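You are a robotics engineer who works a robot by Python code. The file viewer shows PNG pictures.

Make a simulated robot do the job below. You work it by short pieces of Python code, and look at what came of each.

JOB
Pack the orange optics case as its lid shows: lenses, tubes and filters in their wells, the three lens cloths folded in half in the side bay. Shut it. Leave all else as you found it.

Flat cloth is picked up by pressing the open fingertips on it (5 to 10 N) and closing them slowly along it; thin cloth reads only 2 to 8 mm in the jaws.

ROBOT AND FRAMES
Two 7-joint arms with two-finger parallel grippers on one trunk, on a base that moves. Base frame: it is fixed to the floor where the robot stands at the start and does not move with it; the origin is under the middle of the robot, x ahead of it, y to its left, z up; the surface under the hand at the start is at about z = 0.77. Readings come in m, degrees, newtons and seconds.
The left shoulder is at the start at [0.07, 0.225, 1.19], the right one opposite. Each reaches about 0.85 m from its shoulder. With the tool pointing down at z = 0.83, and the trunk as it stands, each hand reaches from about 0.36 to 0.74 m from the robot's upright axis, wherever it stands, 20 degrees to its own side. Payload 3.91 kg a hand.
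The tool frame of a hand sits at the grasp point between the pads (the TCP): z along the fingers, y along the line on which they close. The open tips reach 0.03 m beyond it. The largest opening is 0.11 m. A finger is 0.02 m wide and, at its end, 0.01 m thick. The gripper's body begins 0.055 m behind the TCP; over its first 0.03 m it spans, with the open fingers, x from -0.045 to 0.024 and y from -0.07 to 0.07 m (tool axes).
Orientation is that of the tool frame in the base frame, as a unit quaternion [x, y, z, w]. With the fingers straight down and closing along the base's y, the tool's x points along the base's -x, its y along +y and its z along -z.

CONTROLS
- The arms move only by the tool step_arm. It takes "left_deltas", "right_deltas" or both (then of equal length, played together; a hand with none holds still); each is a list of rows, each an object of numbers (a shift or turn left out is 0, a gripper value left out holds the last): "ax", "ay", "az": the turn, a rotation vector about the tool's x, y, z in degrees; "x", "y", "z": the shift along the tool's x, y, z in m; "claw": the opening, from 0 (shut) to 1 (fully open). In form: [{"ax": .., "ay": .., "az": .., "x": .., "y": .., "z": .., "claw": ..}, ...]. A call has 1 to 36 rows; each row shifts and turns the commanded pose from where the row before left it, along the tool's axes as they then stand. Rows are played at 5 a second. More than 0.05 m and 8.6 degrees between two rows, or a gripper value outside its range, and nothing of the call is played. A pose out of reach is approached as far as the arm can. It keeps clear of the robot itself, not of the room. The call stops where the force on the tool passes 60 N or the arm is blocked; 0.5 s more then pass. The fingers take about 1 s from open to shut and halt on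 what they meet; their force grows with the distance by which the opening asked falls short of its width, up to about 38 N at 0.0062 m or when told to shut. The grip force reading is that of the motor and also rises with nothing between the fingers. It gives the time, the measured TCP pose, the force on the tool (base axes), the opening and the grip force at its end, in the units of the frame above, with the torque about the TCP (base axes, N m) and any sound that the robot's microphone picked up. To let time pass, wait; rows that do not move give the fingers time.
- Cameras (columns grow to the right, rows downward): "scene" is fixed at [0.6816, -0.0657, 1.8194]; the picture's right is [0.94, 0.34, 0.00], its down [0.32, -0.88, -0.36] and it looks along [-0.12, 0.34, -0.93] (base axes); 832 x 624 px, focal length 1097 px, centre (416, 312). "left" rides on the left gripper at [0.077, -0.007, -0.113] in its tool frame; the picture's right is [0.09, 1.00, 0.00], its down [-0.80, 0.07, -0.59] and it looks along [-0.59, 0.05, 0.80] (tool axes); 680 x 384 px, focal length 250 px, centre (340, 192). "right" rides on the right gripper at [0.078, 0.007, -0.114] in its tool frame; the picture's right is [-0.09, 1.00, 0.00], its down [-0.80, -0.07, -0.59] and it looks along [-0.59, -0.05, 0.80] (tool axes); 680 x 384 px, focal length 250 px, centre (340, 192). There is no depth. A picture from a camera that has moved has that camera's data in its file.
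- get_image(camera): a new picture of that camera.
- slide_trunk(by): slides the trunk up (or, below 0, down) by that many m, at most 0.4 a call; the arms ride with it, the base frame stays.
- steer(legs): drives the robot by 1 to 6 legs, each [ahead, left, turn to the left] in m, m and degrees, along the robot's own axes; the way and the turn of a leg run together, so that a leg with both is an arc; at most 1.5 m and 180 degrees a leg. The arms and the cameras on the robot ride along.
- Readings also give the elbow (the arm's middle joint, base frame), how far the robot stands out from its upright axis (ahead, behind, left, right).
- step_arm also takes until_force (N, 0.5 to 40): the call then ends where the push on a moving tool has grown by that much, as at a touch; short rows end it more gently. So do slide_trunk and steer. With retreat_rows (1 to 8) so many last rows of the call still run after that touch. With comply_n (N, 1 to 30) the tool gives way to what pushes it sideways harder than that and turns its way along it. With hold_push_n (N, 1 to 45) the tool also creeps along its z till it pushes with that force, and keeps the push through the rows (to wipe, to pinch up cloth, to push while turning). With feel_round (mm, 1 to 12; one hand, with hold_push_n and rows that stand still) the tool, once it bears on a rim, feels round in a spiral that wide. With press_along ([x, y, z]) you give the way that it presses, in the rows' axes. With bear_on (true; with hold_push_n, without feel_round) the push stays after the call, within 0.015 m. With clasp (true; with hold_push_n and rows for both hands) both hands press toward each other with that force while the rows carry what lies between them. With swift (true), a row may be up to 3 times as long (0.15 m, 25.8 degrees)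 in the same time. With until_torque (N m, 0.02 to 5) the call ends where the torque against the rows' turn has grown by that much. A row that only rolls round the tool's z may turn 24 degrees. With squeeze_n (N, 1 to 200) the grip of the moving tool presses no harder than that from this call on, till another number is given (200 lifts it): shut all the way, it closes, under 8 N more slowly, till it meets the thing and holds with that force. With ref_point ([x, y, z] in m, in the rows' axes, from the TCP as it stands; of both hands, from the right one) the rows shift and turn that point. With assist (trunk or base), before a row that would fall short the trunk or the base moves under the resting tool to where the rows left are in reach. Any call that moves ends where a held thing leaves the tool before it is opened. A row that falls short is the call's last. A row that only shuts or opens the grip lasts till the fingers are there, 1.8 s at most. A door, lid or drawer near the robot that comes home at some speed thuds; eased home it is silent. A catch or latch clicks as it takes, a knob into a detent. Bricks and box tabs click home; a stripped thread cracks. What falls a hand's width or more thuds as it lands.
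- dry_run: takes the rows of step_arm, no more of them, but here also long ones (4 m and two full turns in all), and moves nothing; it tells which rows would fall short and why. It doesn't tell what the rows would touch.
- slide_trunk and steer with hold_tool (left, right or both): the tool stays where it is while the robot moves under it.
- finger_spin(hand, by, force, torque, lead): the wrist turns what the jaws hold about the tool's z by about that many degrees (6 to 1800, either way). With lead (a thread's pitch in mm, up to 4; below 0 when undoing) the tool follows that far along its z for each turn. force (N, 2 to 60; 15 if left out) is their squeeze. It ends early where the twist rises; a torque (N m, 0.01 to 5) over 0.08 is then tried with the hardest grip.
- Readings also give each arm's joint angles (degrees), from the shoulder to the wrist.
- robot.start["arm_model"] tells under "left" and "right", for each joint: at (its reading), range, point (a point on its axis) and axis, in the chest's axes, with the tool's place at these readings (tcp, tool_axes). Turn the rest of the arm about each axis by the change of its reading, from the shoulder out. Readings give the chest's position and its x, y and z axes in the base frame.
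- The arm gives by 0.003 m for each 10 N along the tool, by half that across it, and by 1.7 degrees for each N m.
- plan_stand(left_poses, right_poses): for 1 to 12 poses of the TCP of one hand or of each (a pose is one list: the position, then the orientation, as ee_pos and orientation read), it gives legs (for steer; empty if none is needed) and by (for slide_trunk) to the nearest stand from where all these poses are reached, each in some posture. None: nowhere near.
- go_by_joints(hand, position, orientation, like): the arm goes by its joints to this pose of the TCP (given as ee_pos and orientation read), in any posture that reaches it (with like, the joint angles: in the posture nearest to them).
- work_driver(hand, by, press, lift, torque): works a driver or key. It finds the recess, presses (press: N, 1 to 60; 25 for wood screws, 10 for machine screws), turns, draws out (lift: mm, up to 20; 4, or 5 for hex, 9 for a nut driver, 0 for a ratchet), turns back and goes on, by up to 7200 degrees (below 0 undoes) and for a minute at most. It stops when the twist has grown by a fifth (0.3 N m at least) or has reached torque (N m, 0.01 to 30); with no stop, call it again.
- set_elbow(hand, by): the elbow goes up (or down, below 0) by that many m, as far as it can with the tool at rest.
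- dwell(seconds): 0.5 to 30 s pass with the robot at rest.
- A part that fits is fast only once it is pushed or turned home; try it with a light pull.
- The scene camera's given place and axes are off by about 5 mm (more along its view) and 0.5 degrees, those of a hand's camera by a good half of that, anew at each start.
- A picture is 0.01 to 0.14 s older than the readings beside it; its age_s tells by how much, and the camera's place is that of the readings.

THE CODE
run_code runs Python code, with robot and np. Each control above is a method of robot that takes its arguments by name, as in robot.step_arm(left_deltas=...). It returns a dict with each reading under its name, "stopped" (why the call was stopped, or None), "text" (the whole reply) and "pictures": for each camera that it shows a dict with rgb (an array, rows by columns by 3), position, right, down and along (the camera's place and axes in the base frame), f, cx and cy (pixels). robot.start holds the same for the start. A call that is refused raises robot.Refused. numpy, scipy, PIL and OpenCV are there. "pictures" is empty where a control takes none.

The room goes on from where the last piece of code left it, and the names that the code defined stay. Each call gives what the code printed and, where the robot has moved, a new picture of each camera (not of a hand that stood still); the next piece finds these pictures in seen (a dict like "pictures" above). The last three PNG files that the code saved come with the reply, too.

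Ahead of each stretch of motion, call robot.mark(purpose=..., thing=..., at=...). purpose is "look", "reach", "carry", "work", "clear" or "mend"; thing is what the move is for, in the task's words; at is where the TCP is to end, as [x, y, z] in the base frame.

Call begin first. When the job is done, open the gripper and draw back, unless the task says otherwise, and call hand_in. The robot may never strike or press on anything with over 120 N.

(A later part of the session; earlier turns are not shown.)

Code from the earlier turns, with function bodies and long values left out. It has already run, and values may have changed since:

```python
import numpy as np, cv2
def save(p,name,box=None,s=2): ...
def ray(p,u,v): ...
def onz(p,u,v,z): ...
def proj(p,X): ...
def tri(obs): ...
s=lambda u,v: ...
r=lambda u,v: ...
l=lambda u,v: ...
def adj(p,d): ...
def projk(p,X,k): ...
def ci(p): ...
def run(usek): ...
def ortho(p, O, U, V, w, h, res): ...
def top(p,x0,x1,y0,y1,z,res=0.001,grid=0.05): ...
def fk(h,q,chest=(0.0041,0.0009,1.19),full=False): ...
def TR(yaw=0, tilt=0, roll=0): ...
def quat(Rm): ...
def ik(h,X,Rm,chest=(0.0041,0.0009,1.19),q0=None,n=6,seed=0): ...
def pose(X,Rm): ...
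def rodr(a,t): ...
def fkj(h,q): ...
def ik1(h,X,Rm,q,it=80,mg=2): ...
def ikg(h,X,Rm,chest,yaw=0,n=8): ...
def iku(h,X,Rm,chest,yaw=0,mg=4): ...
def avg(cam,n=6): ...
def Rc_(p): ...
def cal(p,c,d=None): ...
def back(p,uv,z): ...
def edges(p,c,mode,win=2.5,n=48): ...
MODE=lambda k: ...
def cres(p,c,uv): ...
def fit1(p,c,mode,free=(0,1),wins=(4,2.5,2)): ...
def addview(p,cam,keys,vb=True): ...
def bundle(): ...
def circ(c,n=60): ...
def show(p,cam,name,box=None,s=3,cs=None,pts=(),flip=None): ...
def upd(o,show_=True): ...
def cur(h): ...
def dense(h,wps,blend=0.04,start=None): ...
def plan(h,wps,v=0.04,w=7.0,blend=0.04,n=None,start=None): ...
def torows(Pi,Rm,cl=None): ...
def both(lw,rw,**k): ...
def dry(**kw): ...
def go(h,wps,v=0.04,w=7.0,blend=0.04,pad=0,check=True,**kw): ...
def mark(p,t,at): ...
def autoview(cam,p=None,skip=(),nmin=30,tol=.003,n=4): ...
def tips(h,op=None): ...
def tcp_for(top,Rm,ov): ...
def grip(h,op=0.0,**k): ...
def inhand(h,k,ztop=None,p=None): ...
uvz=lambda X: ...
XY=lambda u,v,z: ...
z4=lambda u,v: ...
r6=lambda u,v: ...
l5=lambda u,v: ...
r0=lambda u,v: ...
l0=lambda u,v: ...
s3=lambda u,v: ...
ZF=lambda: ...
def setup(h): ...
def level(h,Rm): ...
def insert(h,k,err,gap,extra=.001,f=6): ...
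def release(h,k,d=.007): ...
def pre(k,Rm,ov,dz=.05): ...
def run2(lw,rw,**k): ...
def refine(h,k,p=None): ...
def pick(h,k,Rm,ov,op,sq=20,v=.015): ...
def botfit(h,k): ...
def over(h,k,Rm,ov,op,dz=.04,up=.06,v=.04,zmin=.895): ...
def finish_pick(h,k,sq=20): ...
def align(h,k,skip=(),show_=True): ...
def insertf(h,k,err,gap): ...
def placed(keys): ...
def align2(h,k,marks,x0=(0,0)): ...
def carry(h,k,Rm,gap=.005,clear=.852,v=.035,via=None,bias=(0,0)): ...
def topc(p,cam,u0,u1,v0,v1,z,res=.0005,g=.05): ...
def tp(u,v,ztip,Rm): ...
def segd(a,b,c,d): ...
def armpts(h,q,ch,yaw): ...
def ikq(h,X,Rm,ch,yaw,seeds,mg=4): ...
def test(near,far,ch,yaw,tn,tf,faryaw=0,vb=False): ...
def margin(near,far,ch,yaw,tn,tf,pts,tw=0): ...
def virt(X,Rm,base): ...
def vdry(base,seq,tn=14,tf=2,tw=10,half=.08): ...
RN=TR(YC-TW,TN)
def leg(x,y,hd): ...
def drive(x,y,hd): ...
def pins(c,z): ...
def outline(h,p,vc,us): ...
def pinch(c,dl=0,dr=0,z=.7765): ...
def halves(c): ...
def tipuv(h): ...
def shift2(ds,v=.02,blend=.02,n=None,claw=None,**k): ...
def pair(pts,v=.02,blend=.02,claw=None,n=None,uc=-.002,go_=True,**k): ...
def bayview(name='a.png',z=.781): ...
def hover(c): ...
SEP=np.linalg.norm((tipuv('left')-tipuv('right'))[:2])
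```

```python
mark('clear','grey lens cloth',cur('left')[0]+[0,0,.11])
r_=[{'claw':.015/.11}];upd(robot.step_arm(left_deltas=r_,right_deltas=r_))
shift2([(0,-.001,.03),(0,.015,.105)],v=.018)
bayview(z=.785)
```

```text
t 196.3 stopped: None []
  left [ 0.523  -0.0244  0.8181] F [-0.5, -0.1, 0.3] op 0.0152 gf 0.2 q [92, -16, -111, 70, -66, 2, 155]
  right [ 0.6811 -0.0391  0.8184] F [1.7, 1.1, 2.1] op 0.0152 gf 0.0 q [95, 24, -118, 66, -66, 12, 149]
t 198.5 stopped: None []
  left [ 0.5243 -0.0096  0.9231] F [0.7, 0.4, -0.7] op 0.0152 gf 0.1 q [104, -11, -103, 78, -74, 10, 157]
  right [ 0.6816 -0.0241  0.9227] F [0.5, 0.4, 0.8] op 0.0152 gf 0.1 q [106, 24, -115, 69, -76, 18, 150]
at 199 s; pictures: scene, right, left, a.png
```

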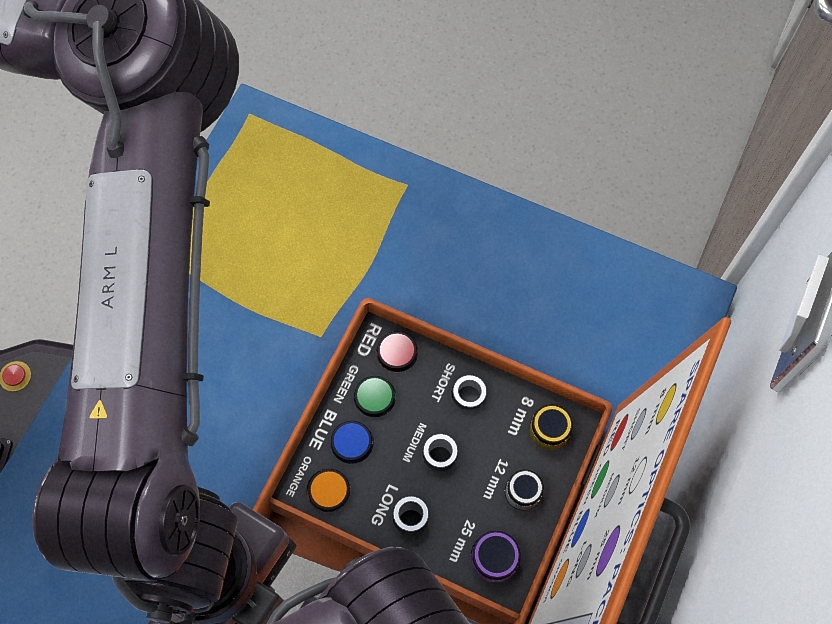

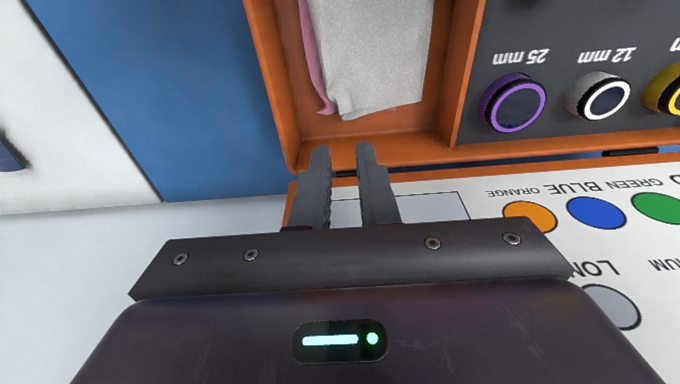

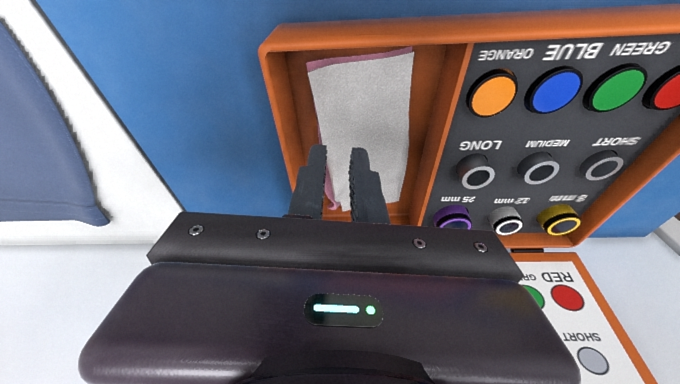

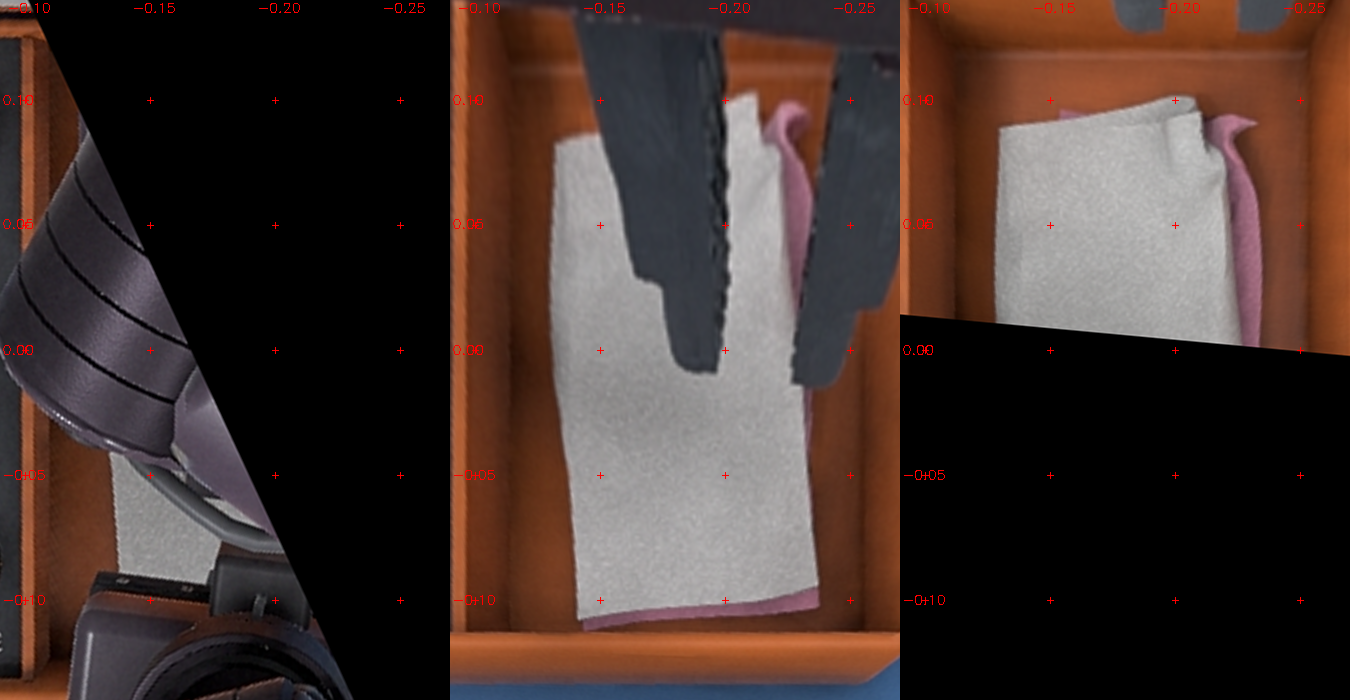

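```python
mark('reach','yellow lens cloth',pins('yellow',.773)[0])
drive(-.135,.33,10)
print(tipuv('left'),tipuv('right'))
hover('yellow')
```

```text
t 201.3 stopped: None []
  left [0.3311 0.2663 0.9231] F [0.1, 0.5, 0.4] op 0.0152 gf 0.1 q [104, -11, -103, 78, -74, 10, 157]
  right [0.4888 0.2531 0.9235] F [0.9, 1.3, 2.4] op 0.0152 gf 0.0 q [106, 24, -115, 69, -76, 18, 150]
base [-0.1338, 0.3276, 10.2] [-0.1306, 0.3272, 1.1711]
[-0.2917  0.0522  0.8934] [-0.1366  0.0533  0.8935]
every row is in reach
t 203.7 stopped: None []
  left [0.3004 0.391  0.8442] F [0.3, -0.1, -0.1] op 0.038 gf 0.1 q [99, 11, -112, 100, -66, -2, 155]
  right [0.4576 0.3705 0.8452] F [1.0, 0.1, 1.2] op 0.038 gf 0.1 q [95, 7, -115, 60, -71, 14, 160]
left {-0.345: (np.float64(0.2725), np.float64(0.078), np.float64(0.1753)), -0.333: (np.float64(0.272), np.float64(0.0775), np.float64(0.1748)), -0.32: (np.float64(0.272), np.float64(0.076), np.float64(0.174))}
right {-0.17: (np.float64(0.267), np.float64(0.073), np.float64(0.17)), -0.178: (np.float64(0.266), np.float64(0.0725), np.float64(0.1693)), -0.19: (np.float64(0.266), np.float64(0.0715), np.float64(0.1688))}
[-0.3331  0.1737  0.8145] [-0.1778  0.1675  0.8152]
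at 204 s; pictures: scene, right, left, a.png
```

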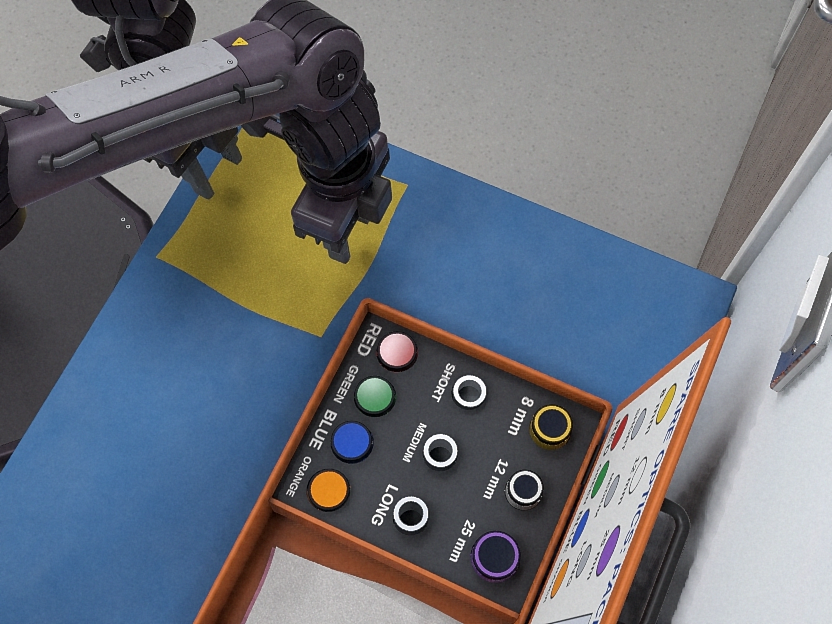

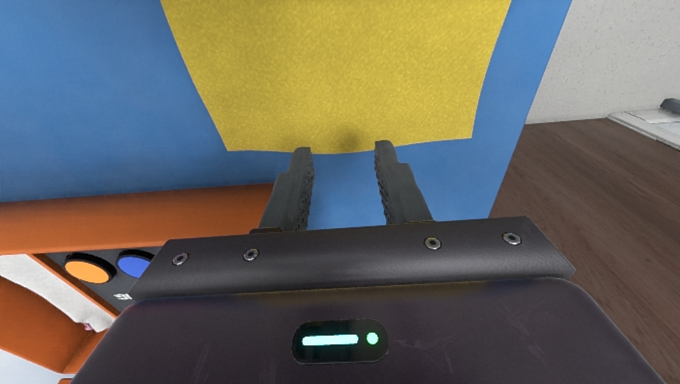

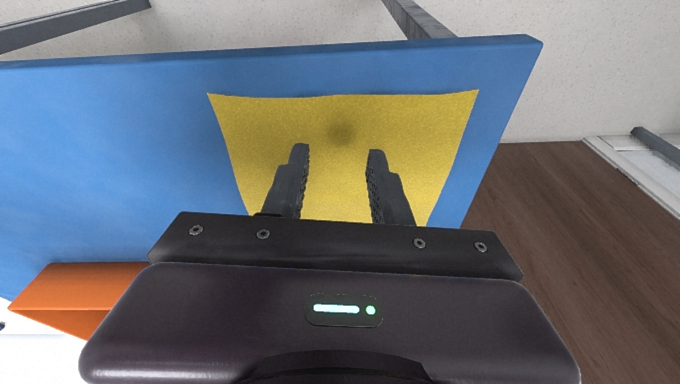

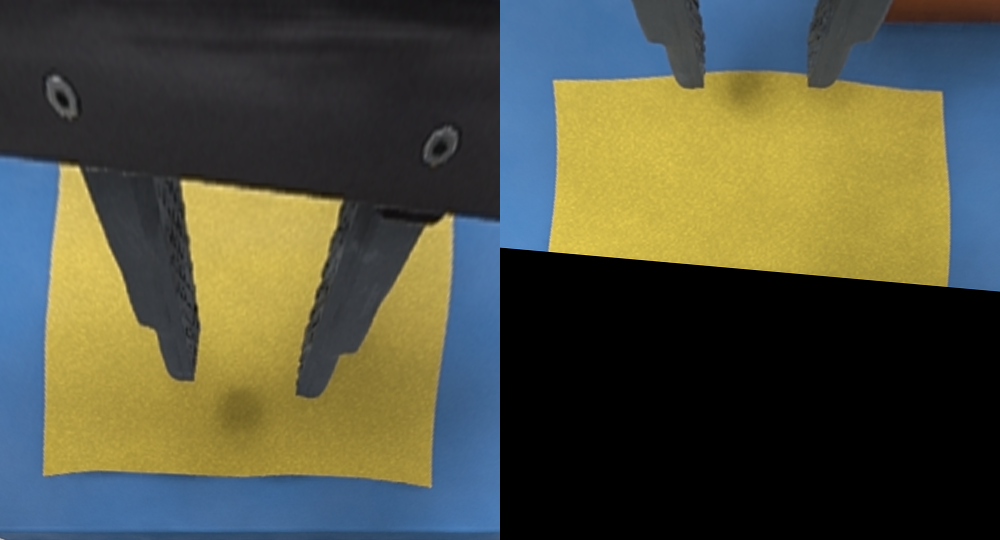

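```python
pinch('yellow',dl=.0013,dr=.0027,z=.7762)
halves('yellow')
save(avg('left',2),'a.png',(240,40,440,240),4);save(avg('right',2),'b.png',(240,40,440,240),4)
```

```text
t 205.1 stopped: None []
  left [0.3001 0.3922 0.8055] F [0.0, 0.4, 0.8] op 0.038 gf 0.0 q [94, 10, -114, 97, -62, -6, 152]
  right [0.4573 0.3725 0.8059] F [0.4, -0.2, 1.5] op 0.038 gf 0.1 q [91, 6, -116, 57, -68, 12, 159]
t 214.1 stopped: None []
  left [0.3018 0.3926 0.8027] F [0.5, 1.4, 7.1] op 0.0027 gf 5.9 q [94, 10, -114, 96, -62, -6, 152]
  right [0.457  0.3729 0.8014] F [1.4, 0.1, 7.4] op 0.0023 gf 6.4 q [90, 5, -116, 56, -67, 12, 159]
time: 214.1
left_ee_pos: [0.3018, 0.3926, 0.8027]
left_orientation: [0.114, 0.991, -0.006, 0.071]
left_wrist_force: [0.5, 1.4, 7.1]
left_mean force: [0.38, 0.99, 6.76]
left_moment: [0.05, -0.07, -0.19]
left_opening: 0.0027
left_gripper_force: 5.9
left_joint angles: [93.7, 9.8, -114.4, 95.8, -62.4, -6.3, 152.0]
left_elbow: [0.18, 0.647, 1.183]
right_ee_pos: [0.457, 0.3729, 0.8014]
right_orientation
left {-0.345: (np.float64(0.252), np.float64(0.0625), np.float64(0.1573)), -0.333: (np.float64(0.252), np.float64(0.0645), np.float64(0.1583))}
right {-0.178: (np.float64(0.256), np.float64(0.0865), np.float64(0.1713)), -0.19: (np.float64(0.254), np.float64(0.0865), np.float64(0.1703)), -0.23: (np.float64(0.2525), np.float64(0.0835), np.float64(0.168))}
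left tip [-0.3317  0.1757  0.773 ]
right tip [-0.1784  0.1701  0.7714]
at 214 s; pictures: scene, right, left, a.png, b.png
```

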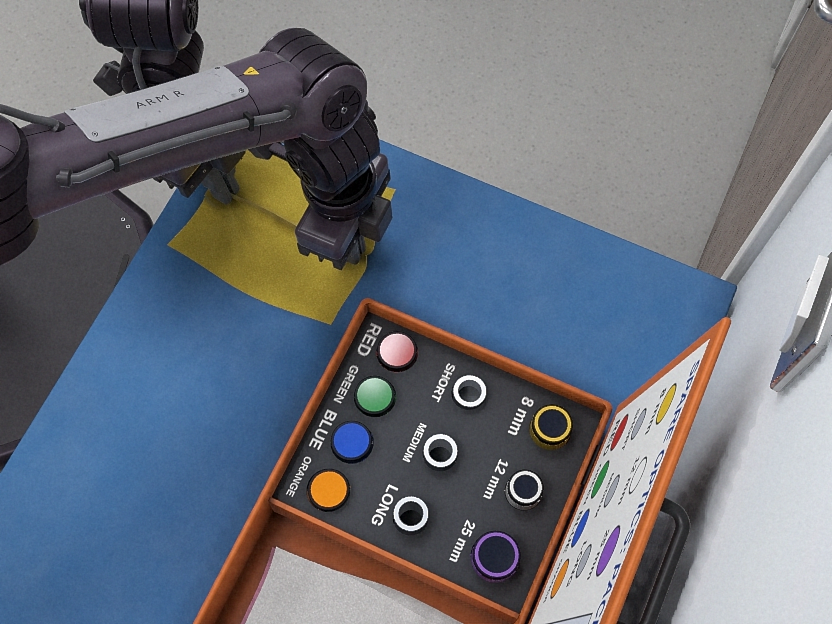

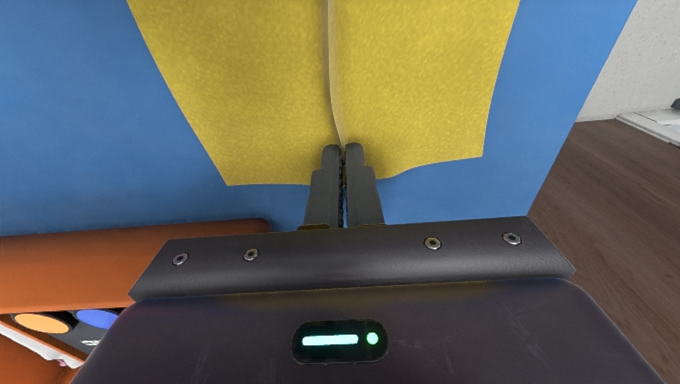

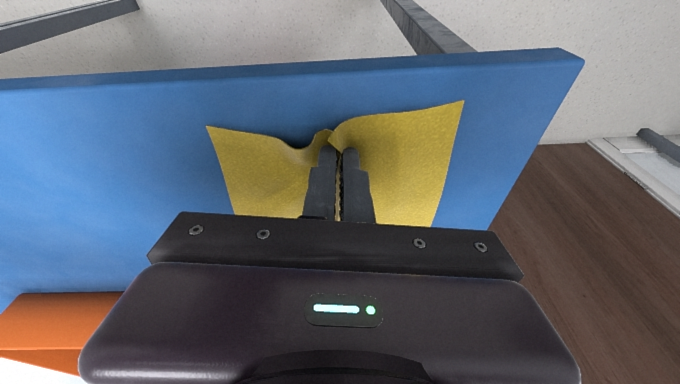

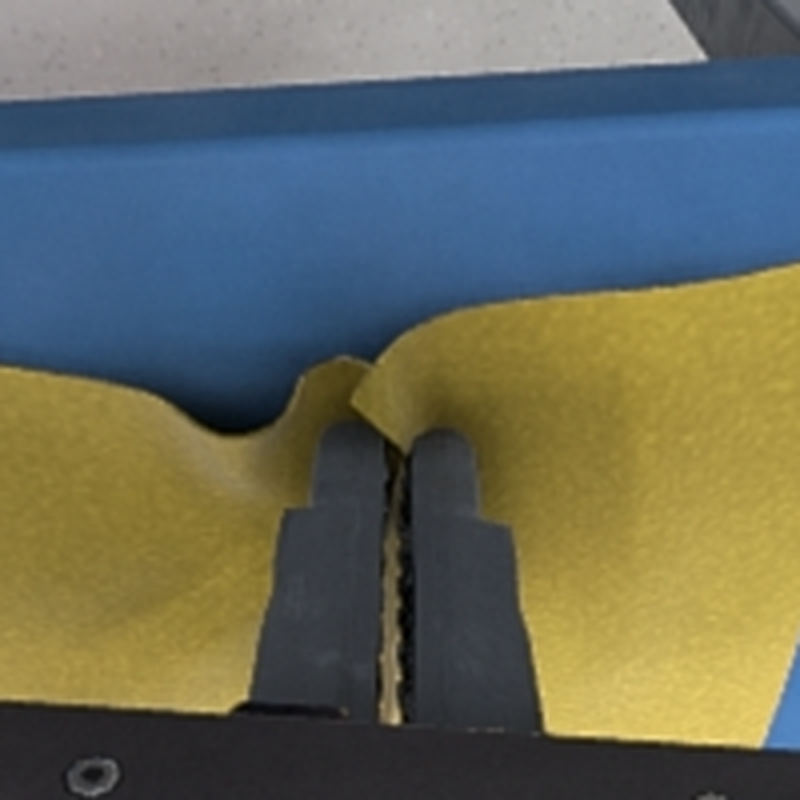

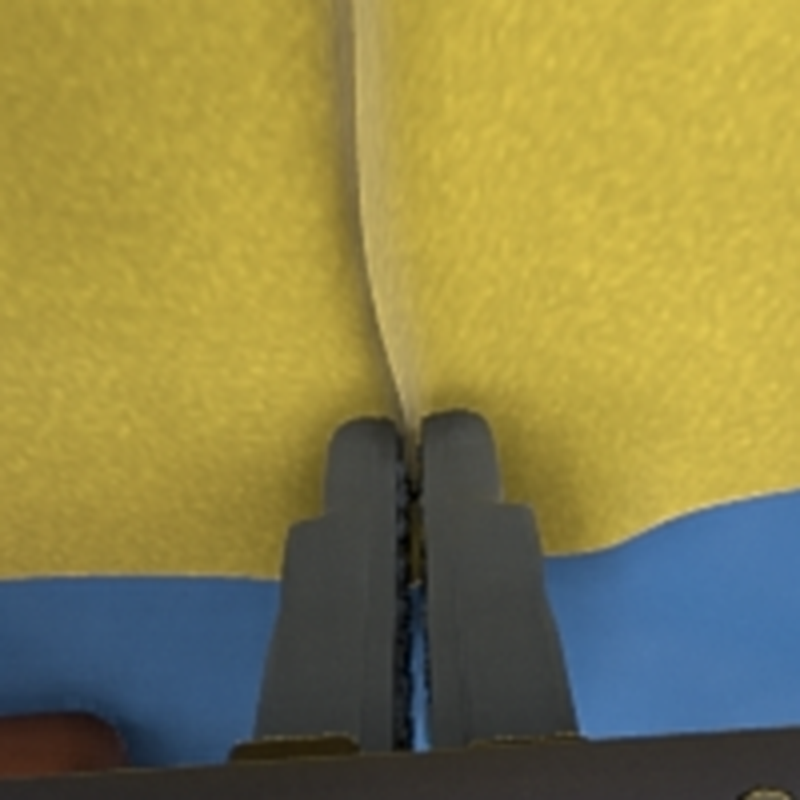

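```python
mark('work','yellow lens cloth',cur('left')[0]+[0,0,.175])
shift2([(0,0,.175)],v=.015)
save(avg('left',2),'a.png',(240,0,440,200),4);save(avg('right',2),'b.png',(240,0,440,200),4);save(avg('scene',3),'c.png',(100,30,440,340),3)
```

```text
t 218.1 stopped: None []
  left [0.3023 0.393  0.9755] F [2.5, -0.8, 0.6] op 0.0023 gf 3.8 q [117, 13, -106, 104, -71, 15, 158]
  right [0.459  0.3726 0.9737] F [1.0, 1.1, -0.3] op 0.0023 gf 6.0 q [111, 7, -116, 63, -77, 27, 161]
at 218 s; pictures: scene, right, left, a.png, b.png, c.png
```

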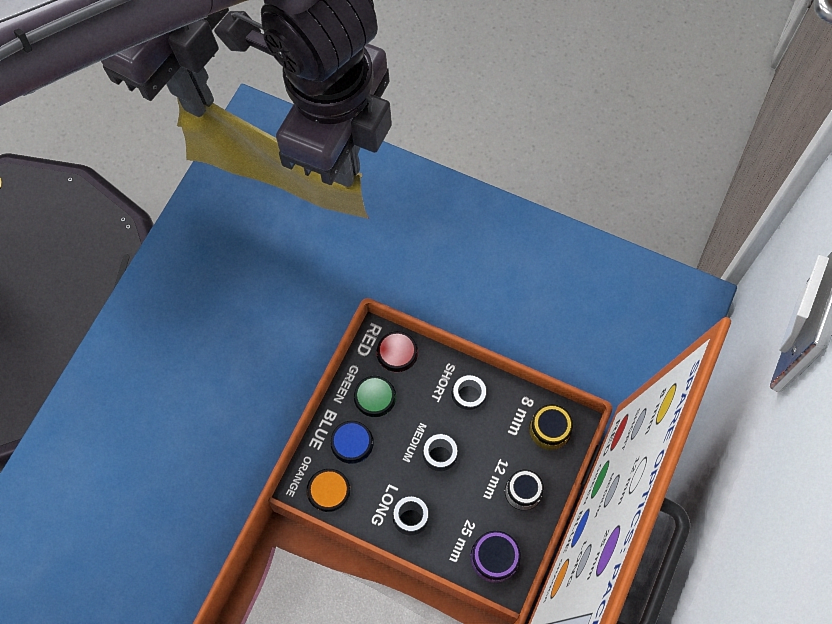

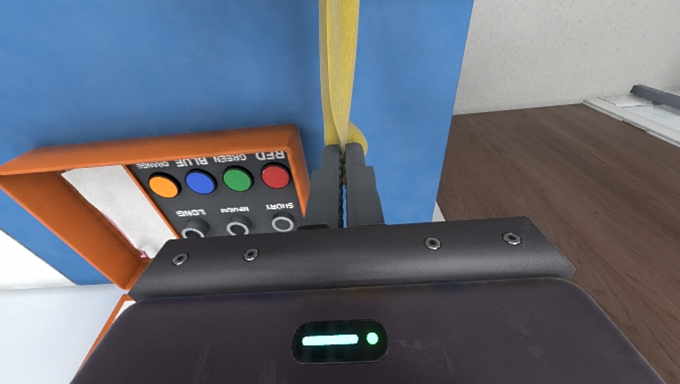

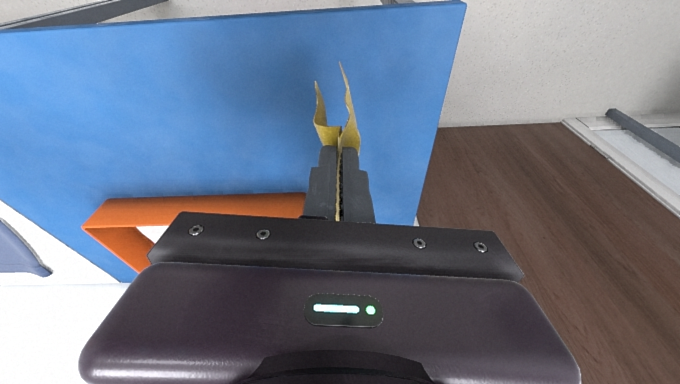

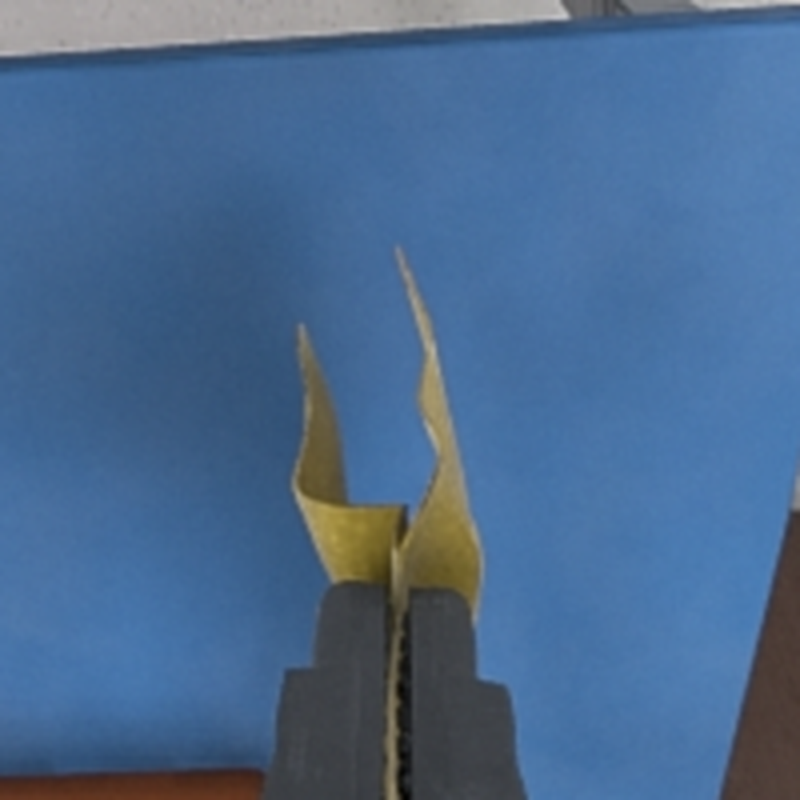

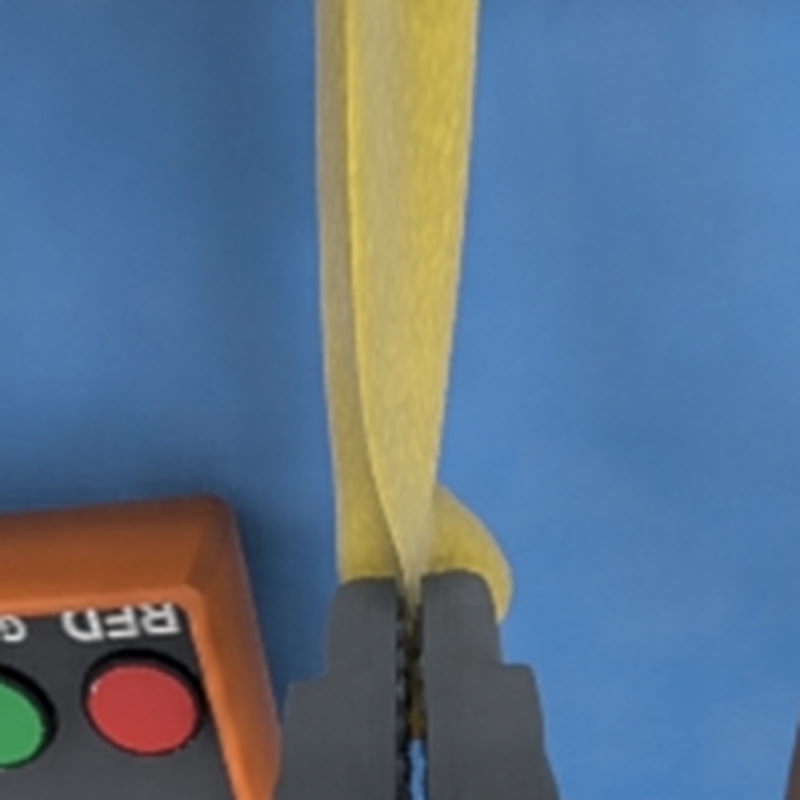

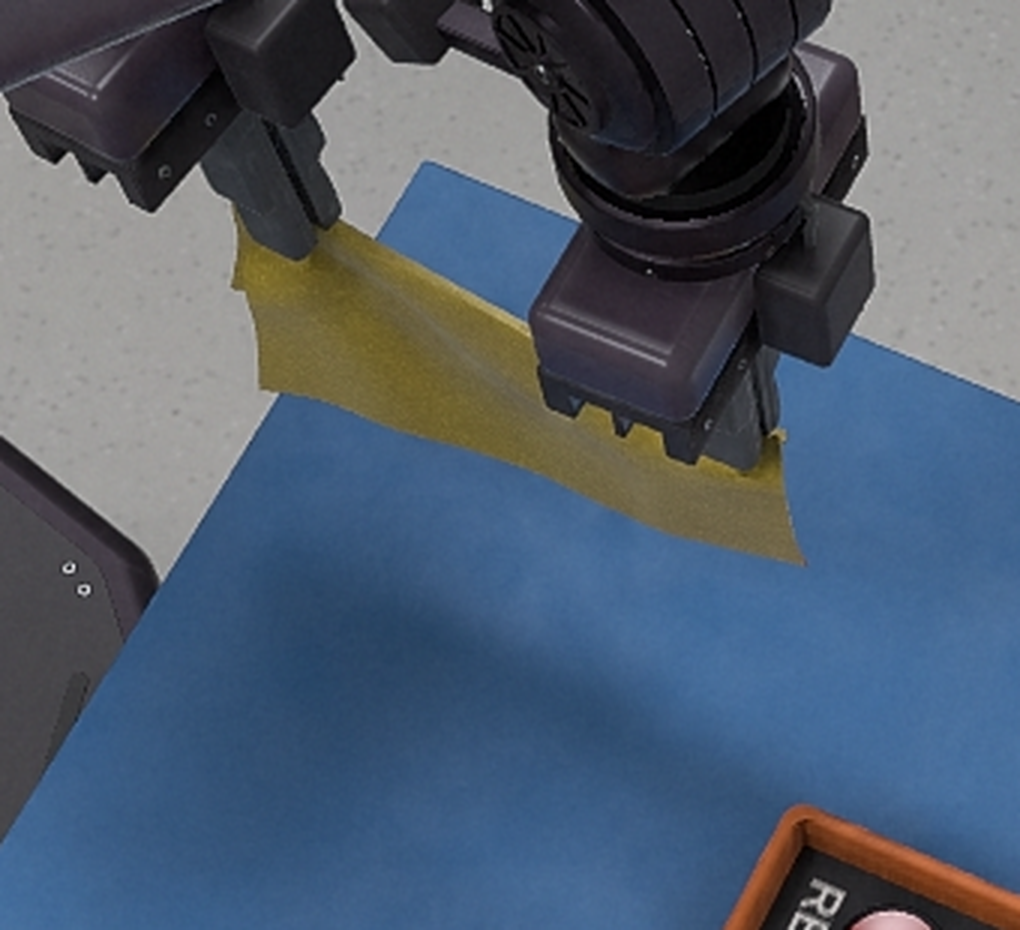

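```python
SEP=np.linalg.norm((tipuv('left')-tipuv('right'))[:2]);print(SEP)
mark('carry','yellow lens cloth',tp(-.073,-.222,.792,RN))
drive(.06,.055,10)
print(tipuv('left'),tipuv('right'))
pair([(-.128,.940),(-.128,.895),(-.120,.880)],v=.016,uc=.004,blend=.015)
save(avg('left',2),'a.png',(240,0,440,200),4);save(avg('right',2),'b.png',(240,0,440,200),4)
```

```text
0.15492814463485965
t 221.0 stopped: None []
  left [0.4989 0.1167 0.9752] F [1.7, -0.1, 1.2] op 0.0023 gf 3.9 q [117, 13, -106, 104, -71, 15, 158]
  right [0.6551 0.095  0.9736] F [-0.4, 0.7, 1.6] op 0.0023 gf 5.8 q [111, 7, -116, 64, -77, 27, 161]
base [0.0594, 0.0542, 10.0] [0.0654, 0.0547, 1.1714]
[-0.1116 -0.0822  0.9455] [ 0.0428 -0.0898  0.9436]
t 223.4 stopped: None []
  left [0.5332 0.0761 0.9096] F [2.0, -0.4, -0.5] op 0.0023 gf 3.8 q [109, 2, -111, 91, -66, 11, 156]
  right [0.691  0.0614 0.9102] F [-0.2, -1.1, 1.8] op 0.0023 gf 6.1 q [104, 7, -120, 56, -73, 25, 154]
[-0.074  -0.1198  0.8799] [ 0.0814 -0.1204  0.8802]
at 224 s; pictures: scene, right, left, a.png, b.png
```

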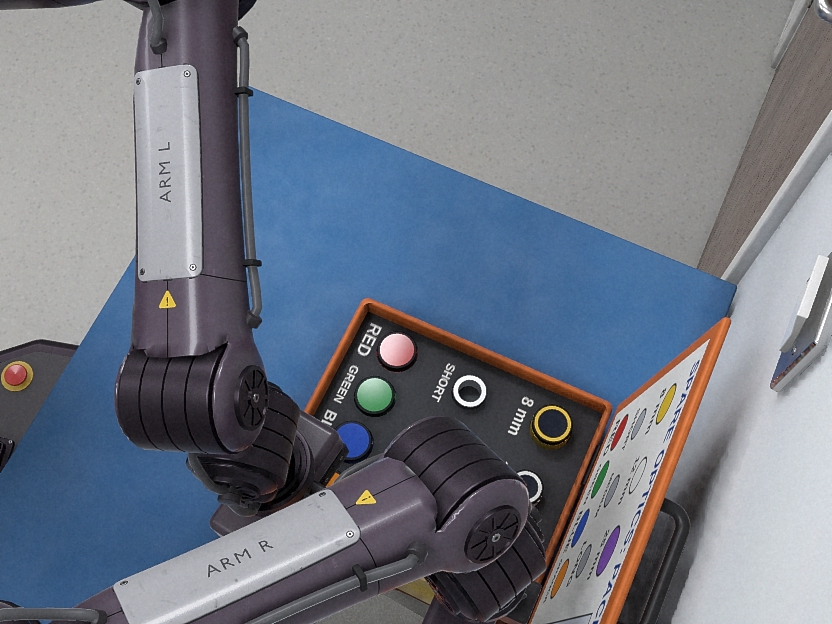

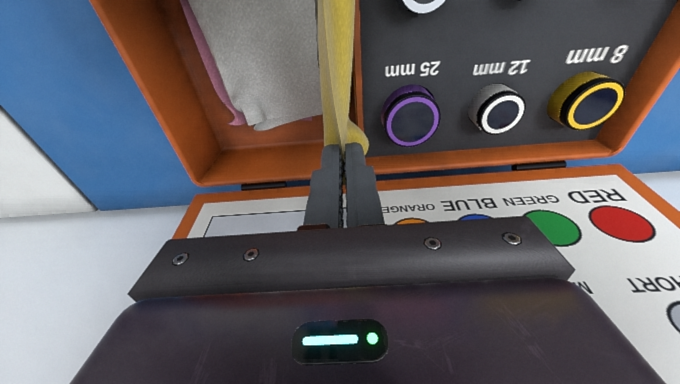

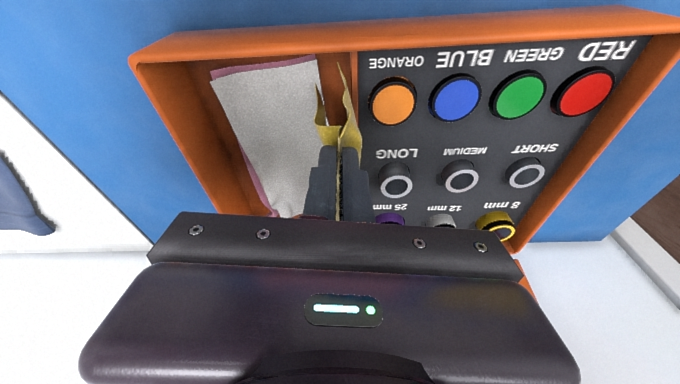

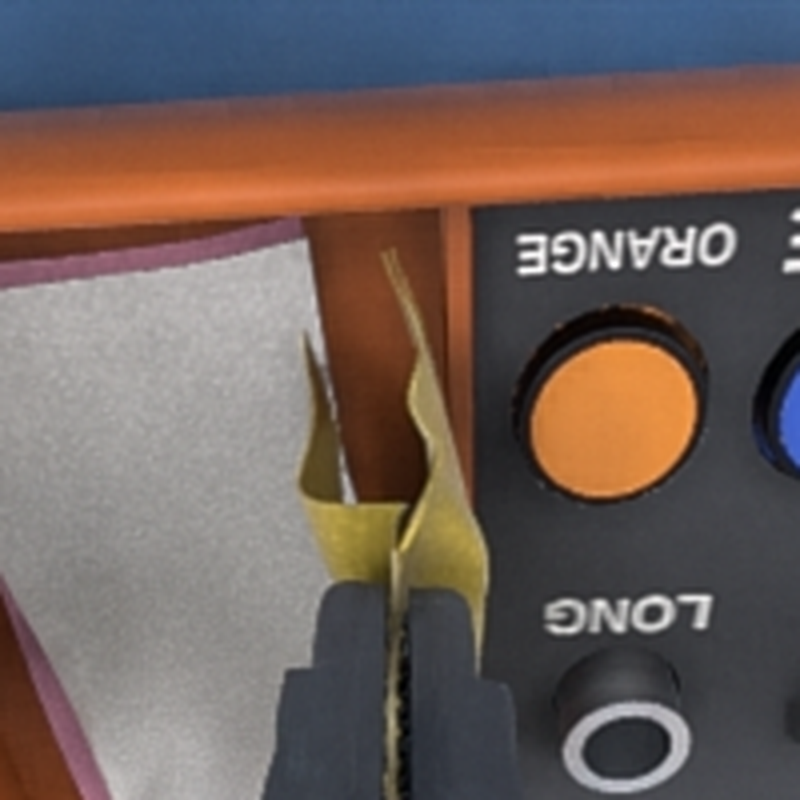

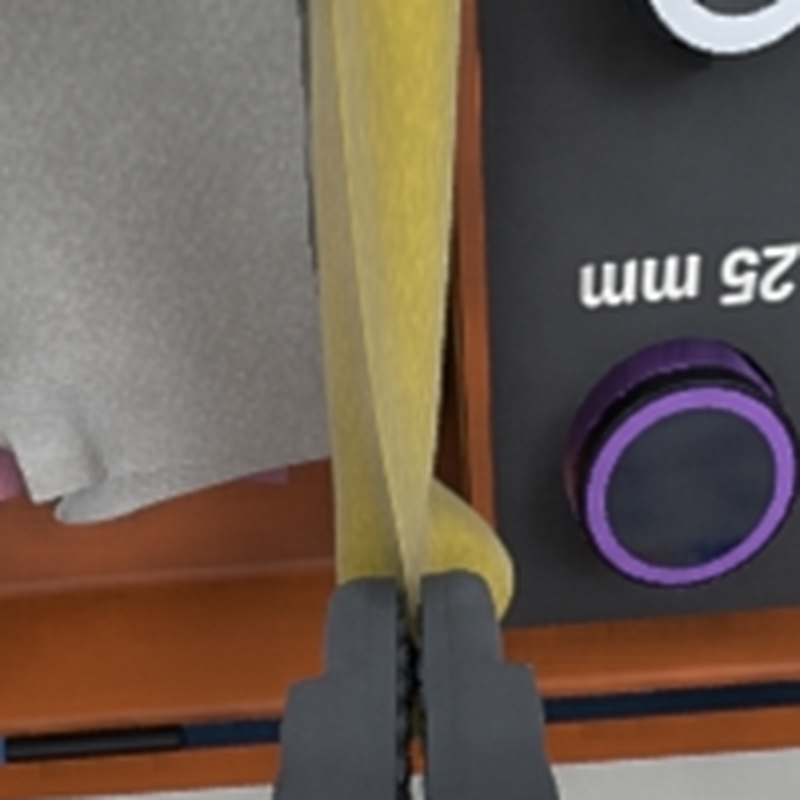

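```python
pair([(-.118,.866),(-.126,.859),(-.152,.852),(-.181,.830)],v=.008,blend=.008,uc=.004)
save(avg('left',2),'a.png',(240,0,440,200),4);save(avg('right',2),'b.png',(240,0,440,200),4)
```

```text
t 228.5 stopped: None []
  left [0.529  0.0142 0.8604] F [-0.4, 0.0, -0.3] op 0.0023 gf 3.9 q [102, -9, -113, 80, -64, 8, 158]
  right [0.6859 0.0019 0.8599] F [0.8, 2.4, 1.6] op 0.0023 gf 6.1 q [100, 19, -119, 65, -68, 17, 152]
[-0.0728 -0.1818  0.8307] [ 0.0815 -0.1797  0.8299]
at 229 s; pictures: scene, right, left, a.png, b.png
```

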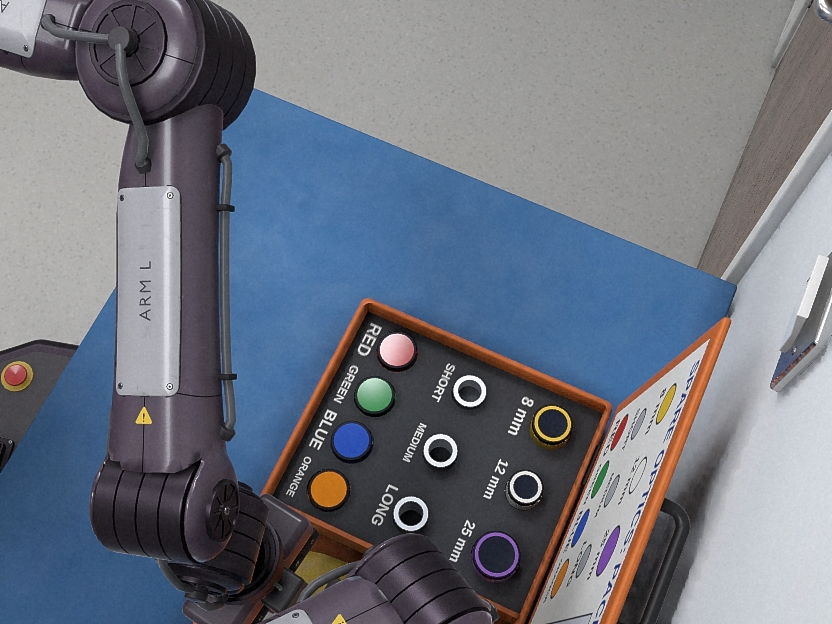

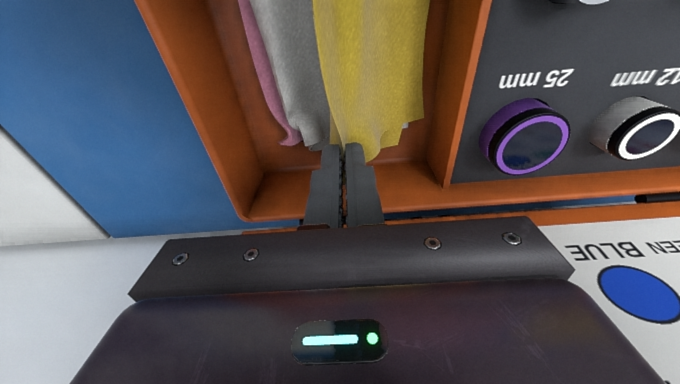

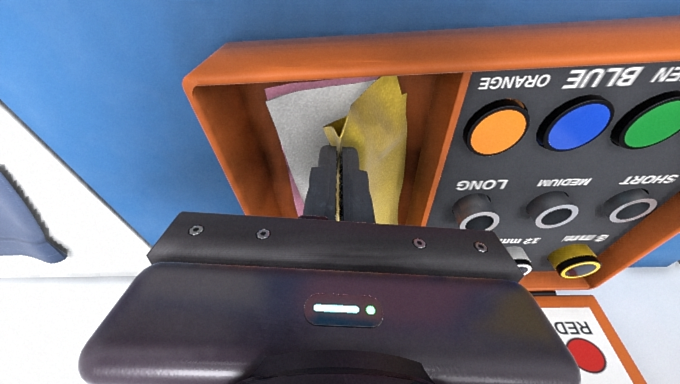

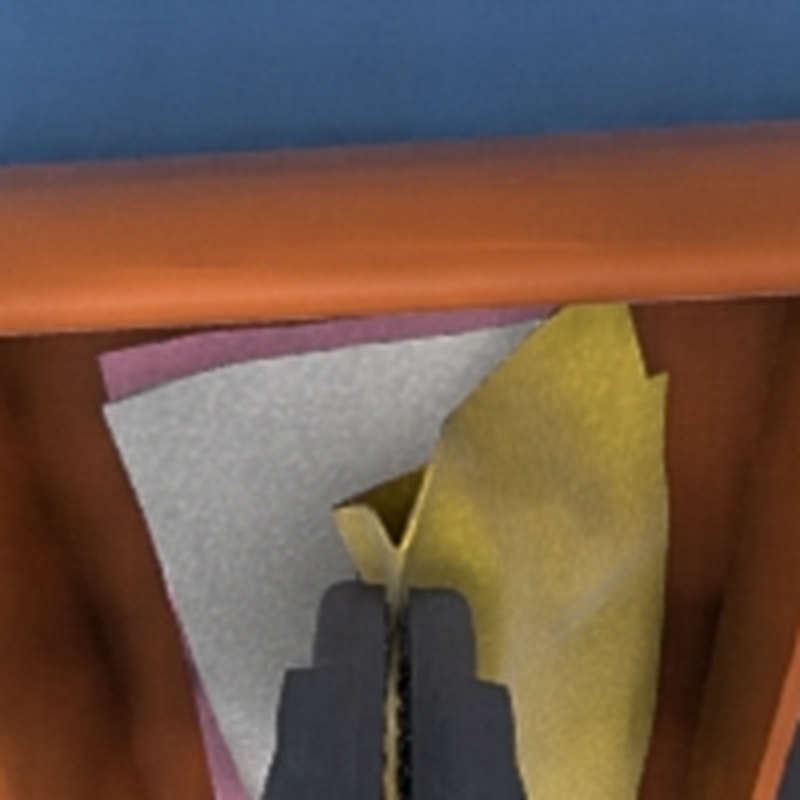

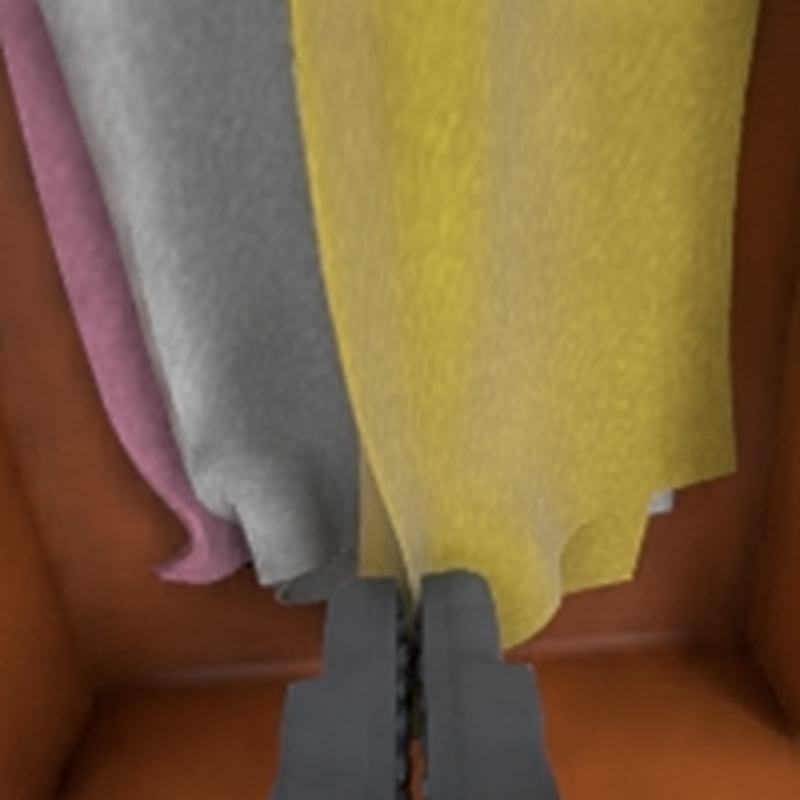

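```python
pair([(-.207,.811),(-.222,.793)],v=.008,blend=.01,uc=.004)
save(avg('left',2),'b.png',(240,40,500,230),4);save(avg('right',2),'c.png',(240,0,520,220),4);bayview(z=.788)
```

```text
t 230.8 stopped: None []
  left [ 0.5244 -0.0264  0.8232] F [0.8, -0.3, -0.3] op 0.0023 gf 4.2 q [93, -16, -111, 70, -67, 3, 155]
  right [ 0.6816 -0.0402  0.8227] F [0.6, 0.2, 2.4] op 0.0023 gf 6.3 q [97, 24, -121, 67, -65, 14, 150]
[-0.074  -0.2227  0.7935] [ 0.0807 -0.2224  0.7927]
at 231 s; pictures: scene, right, left, b.png, c.png, a.png
```

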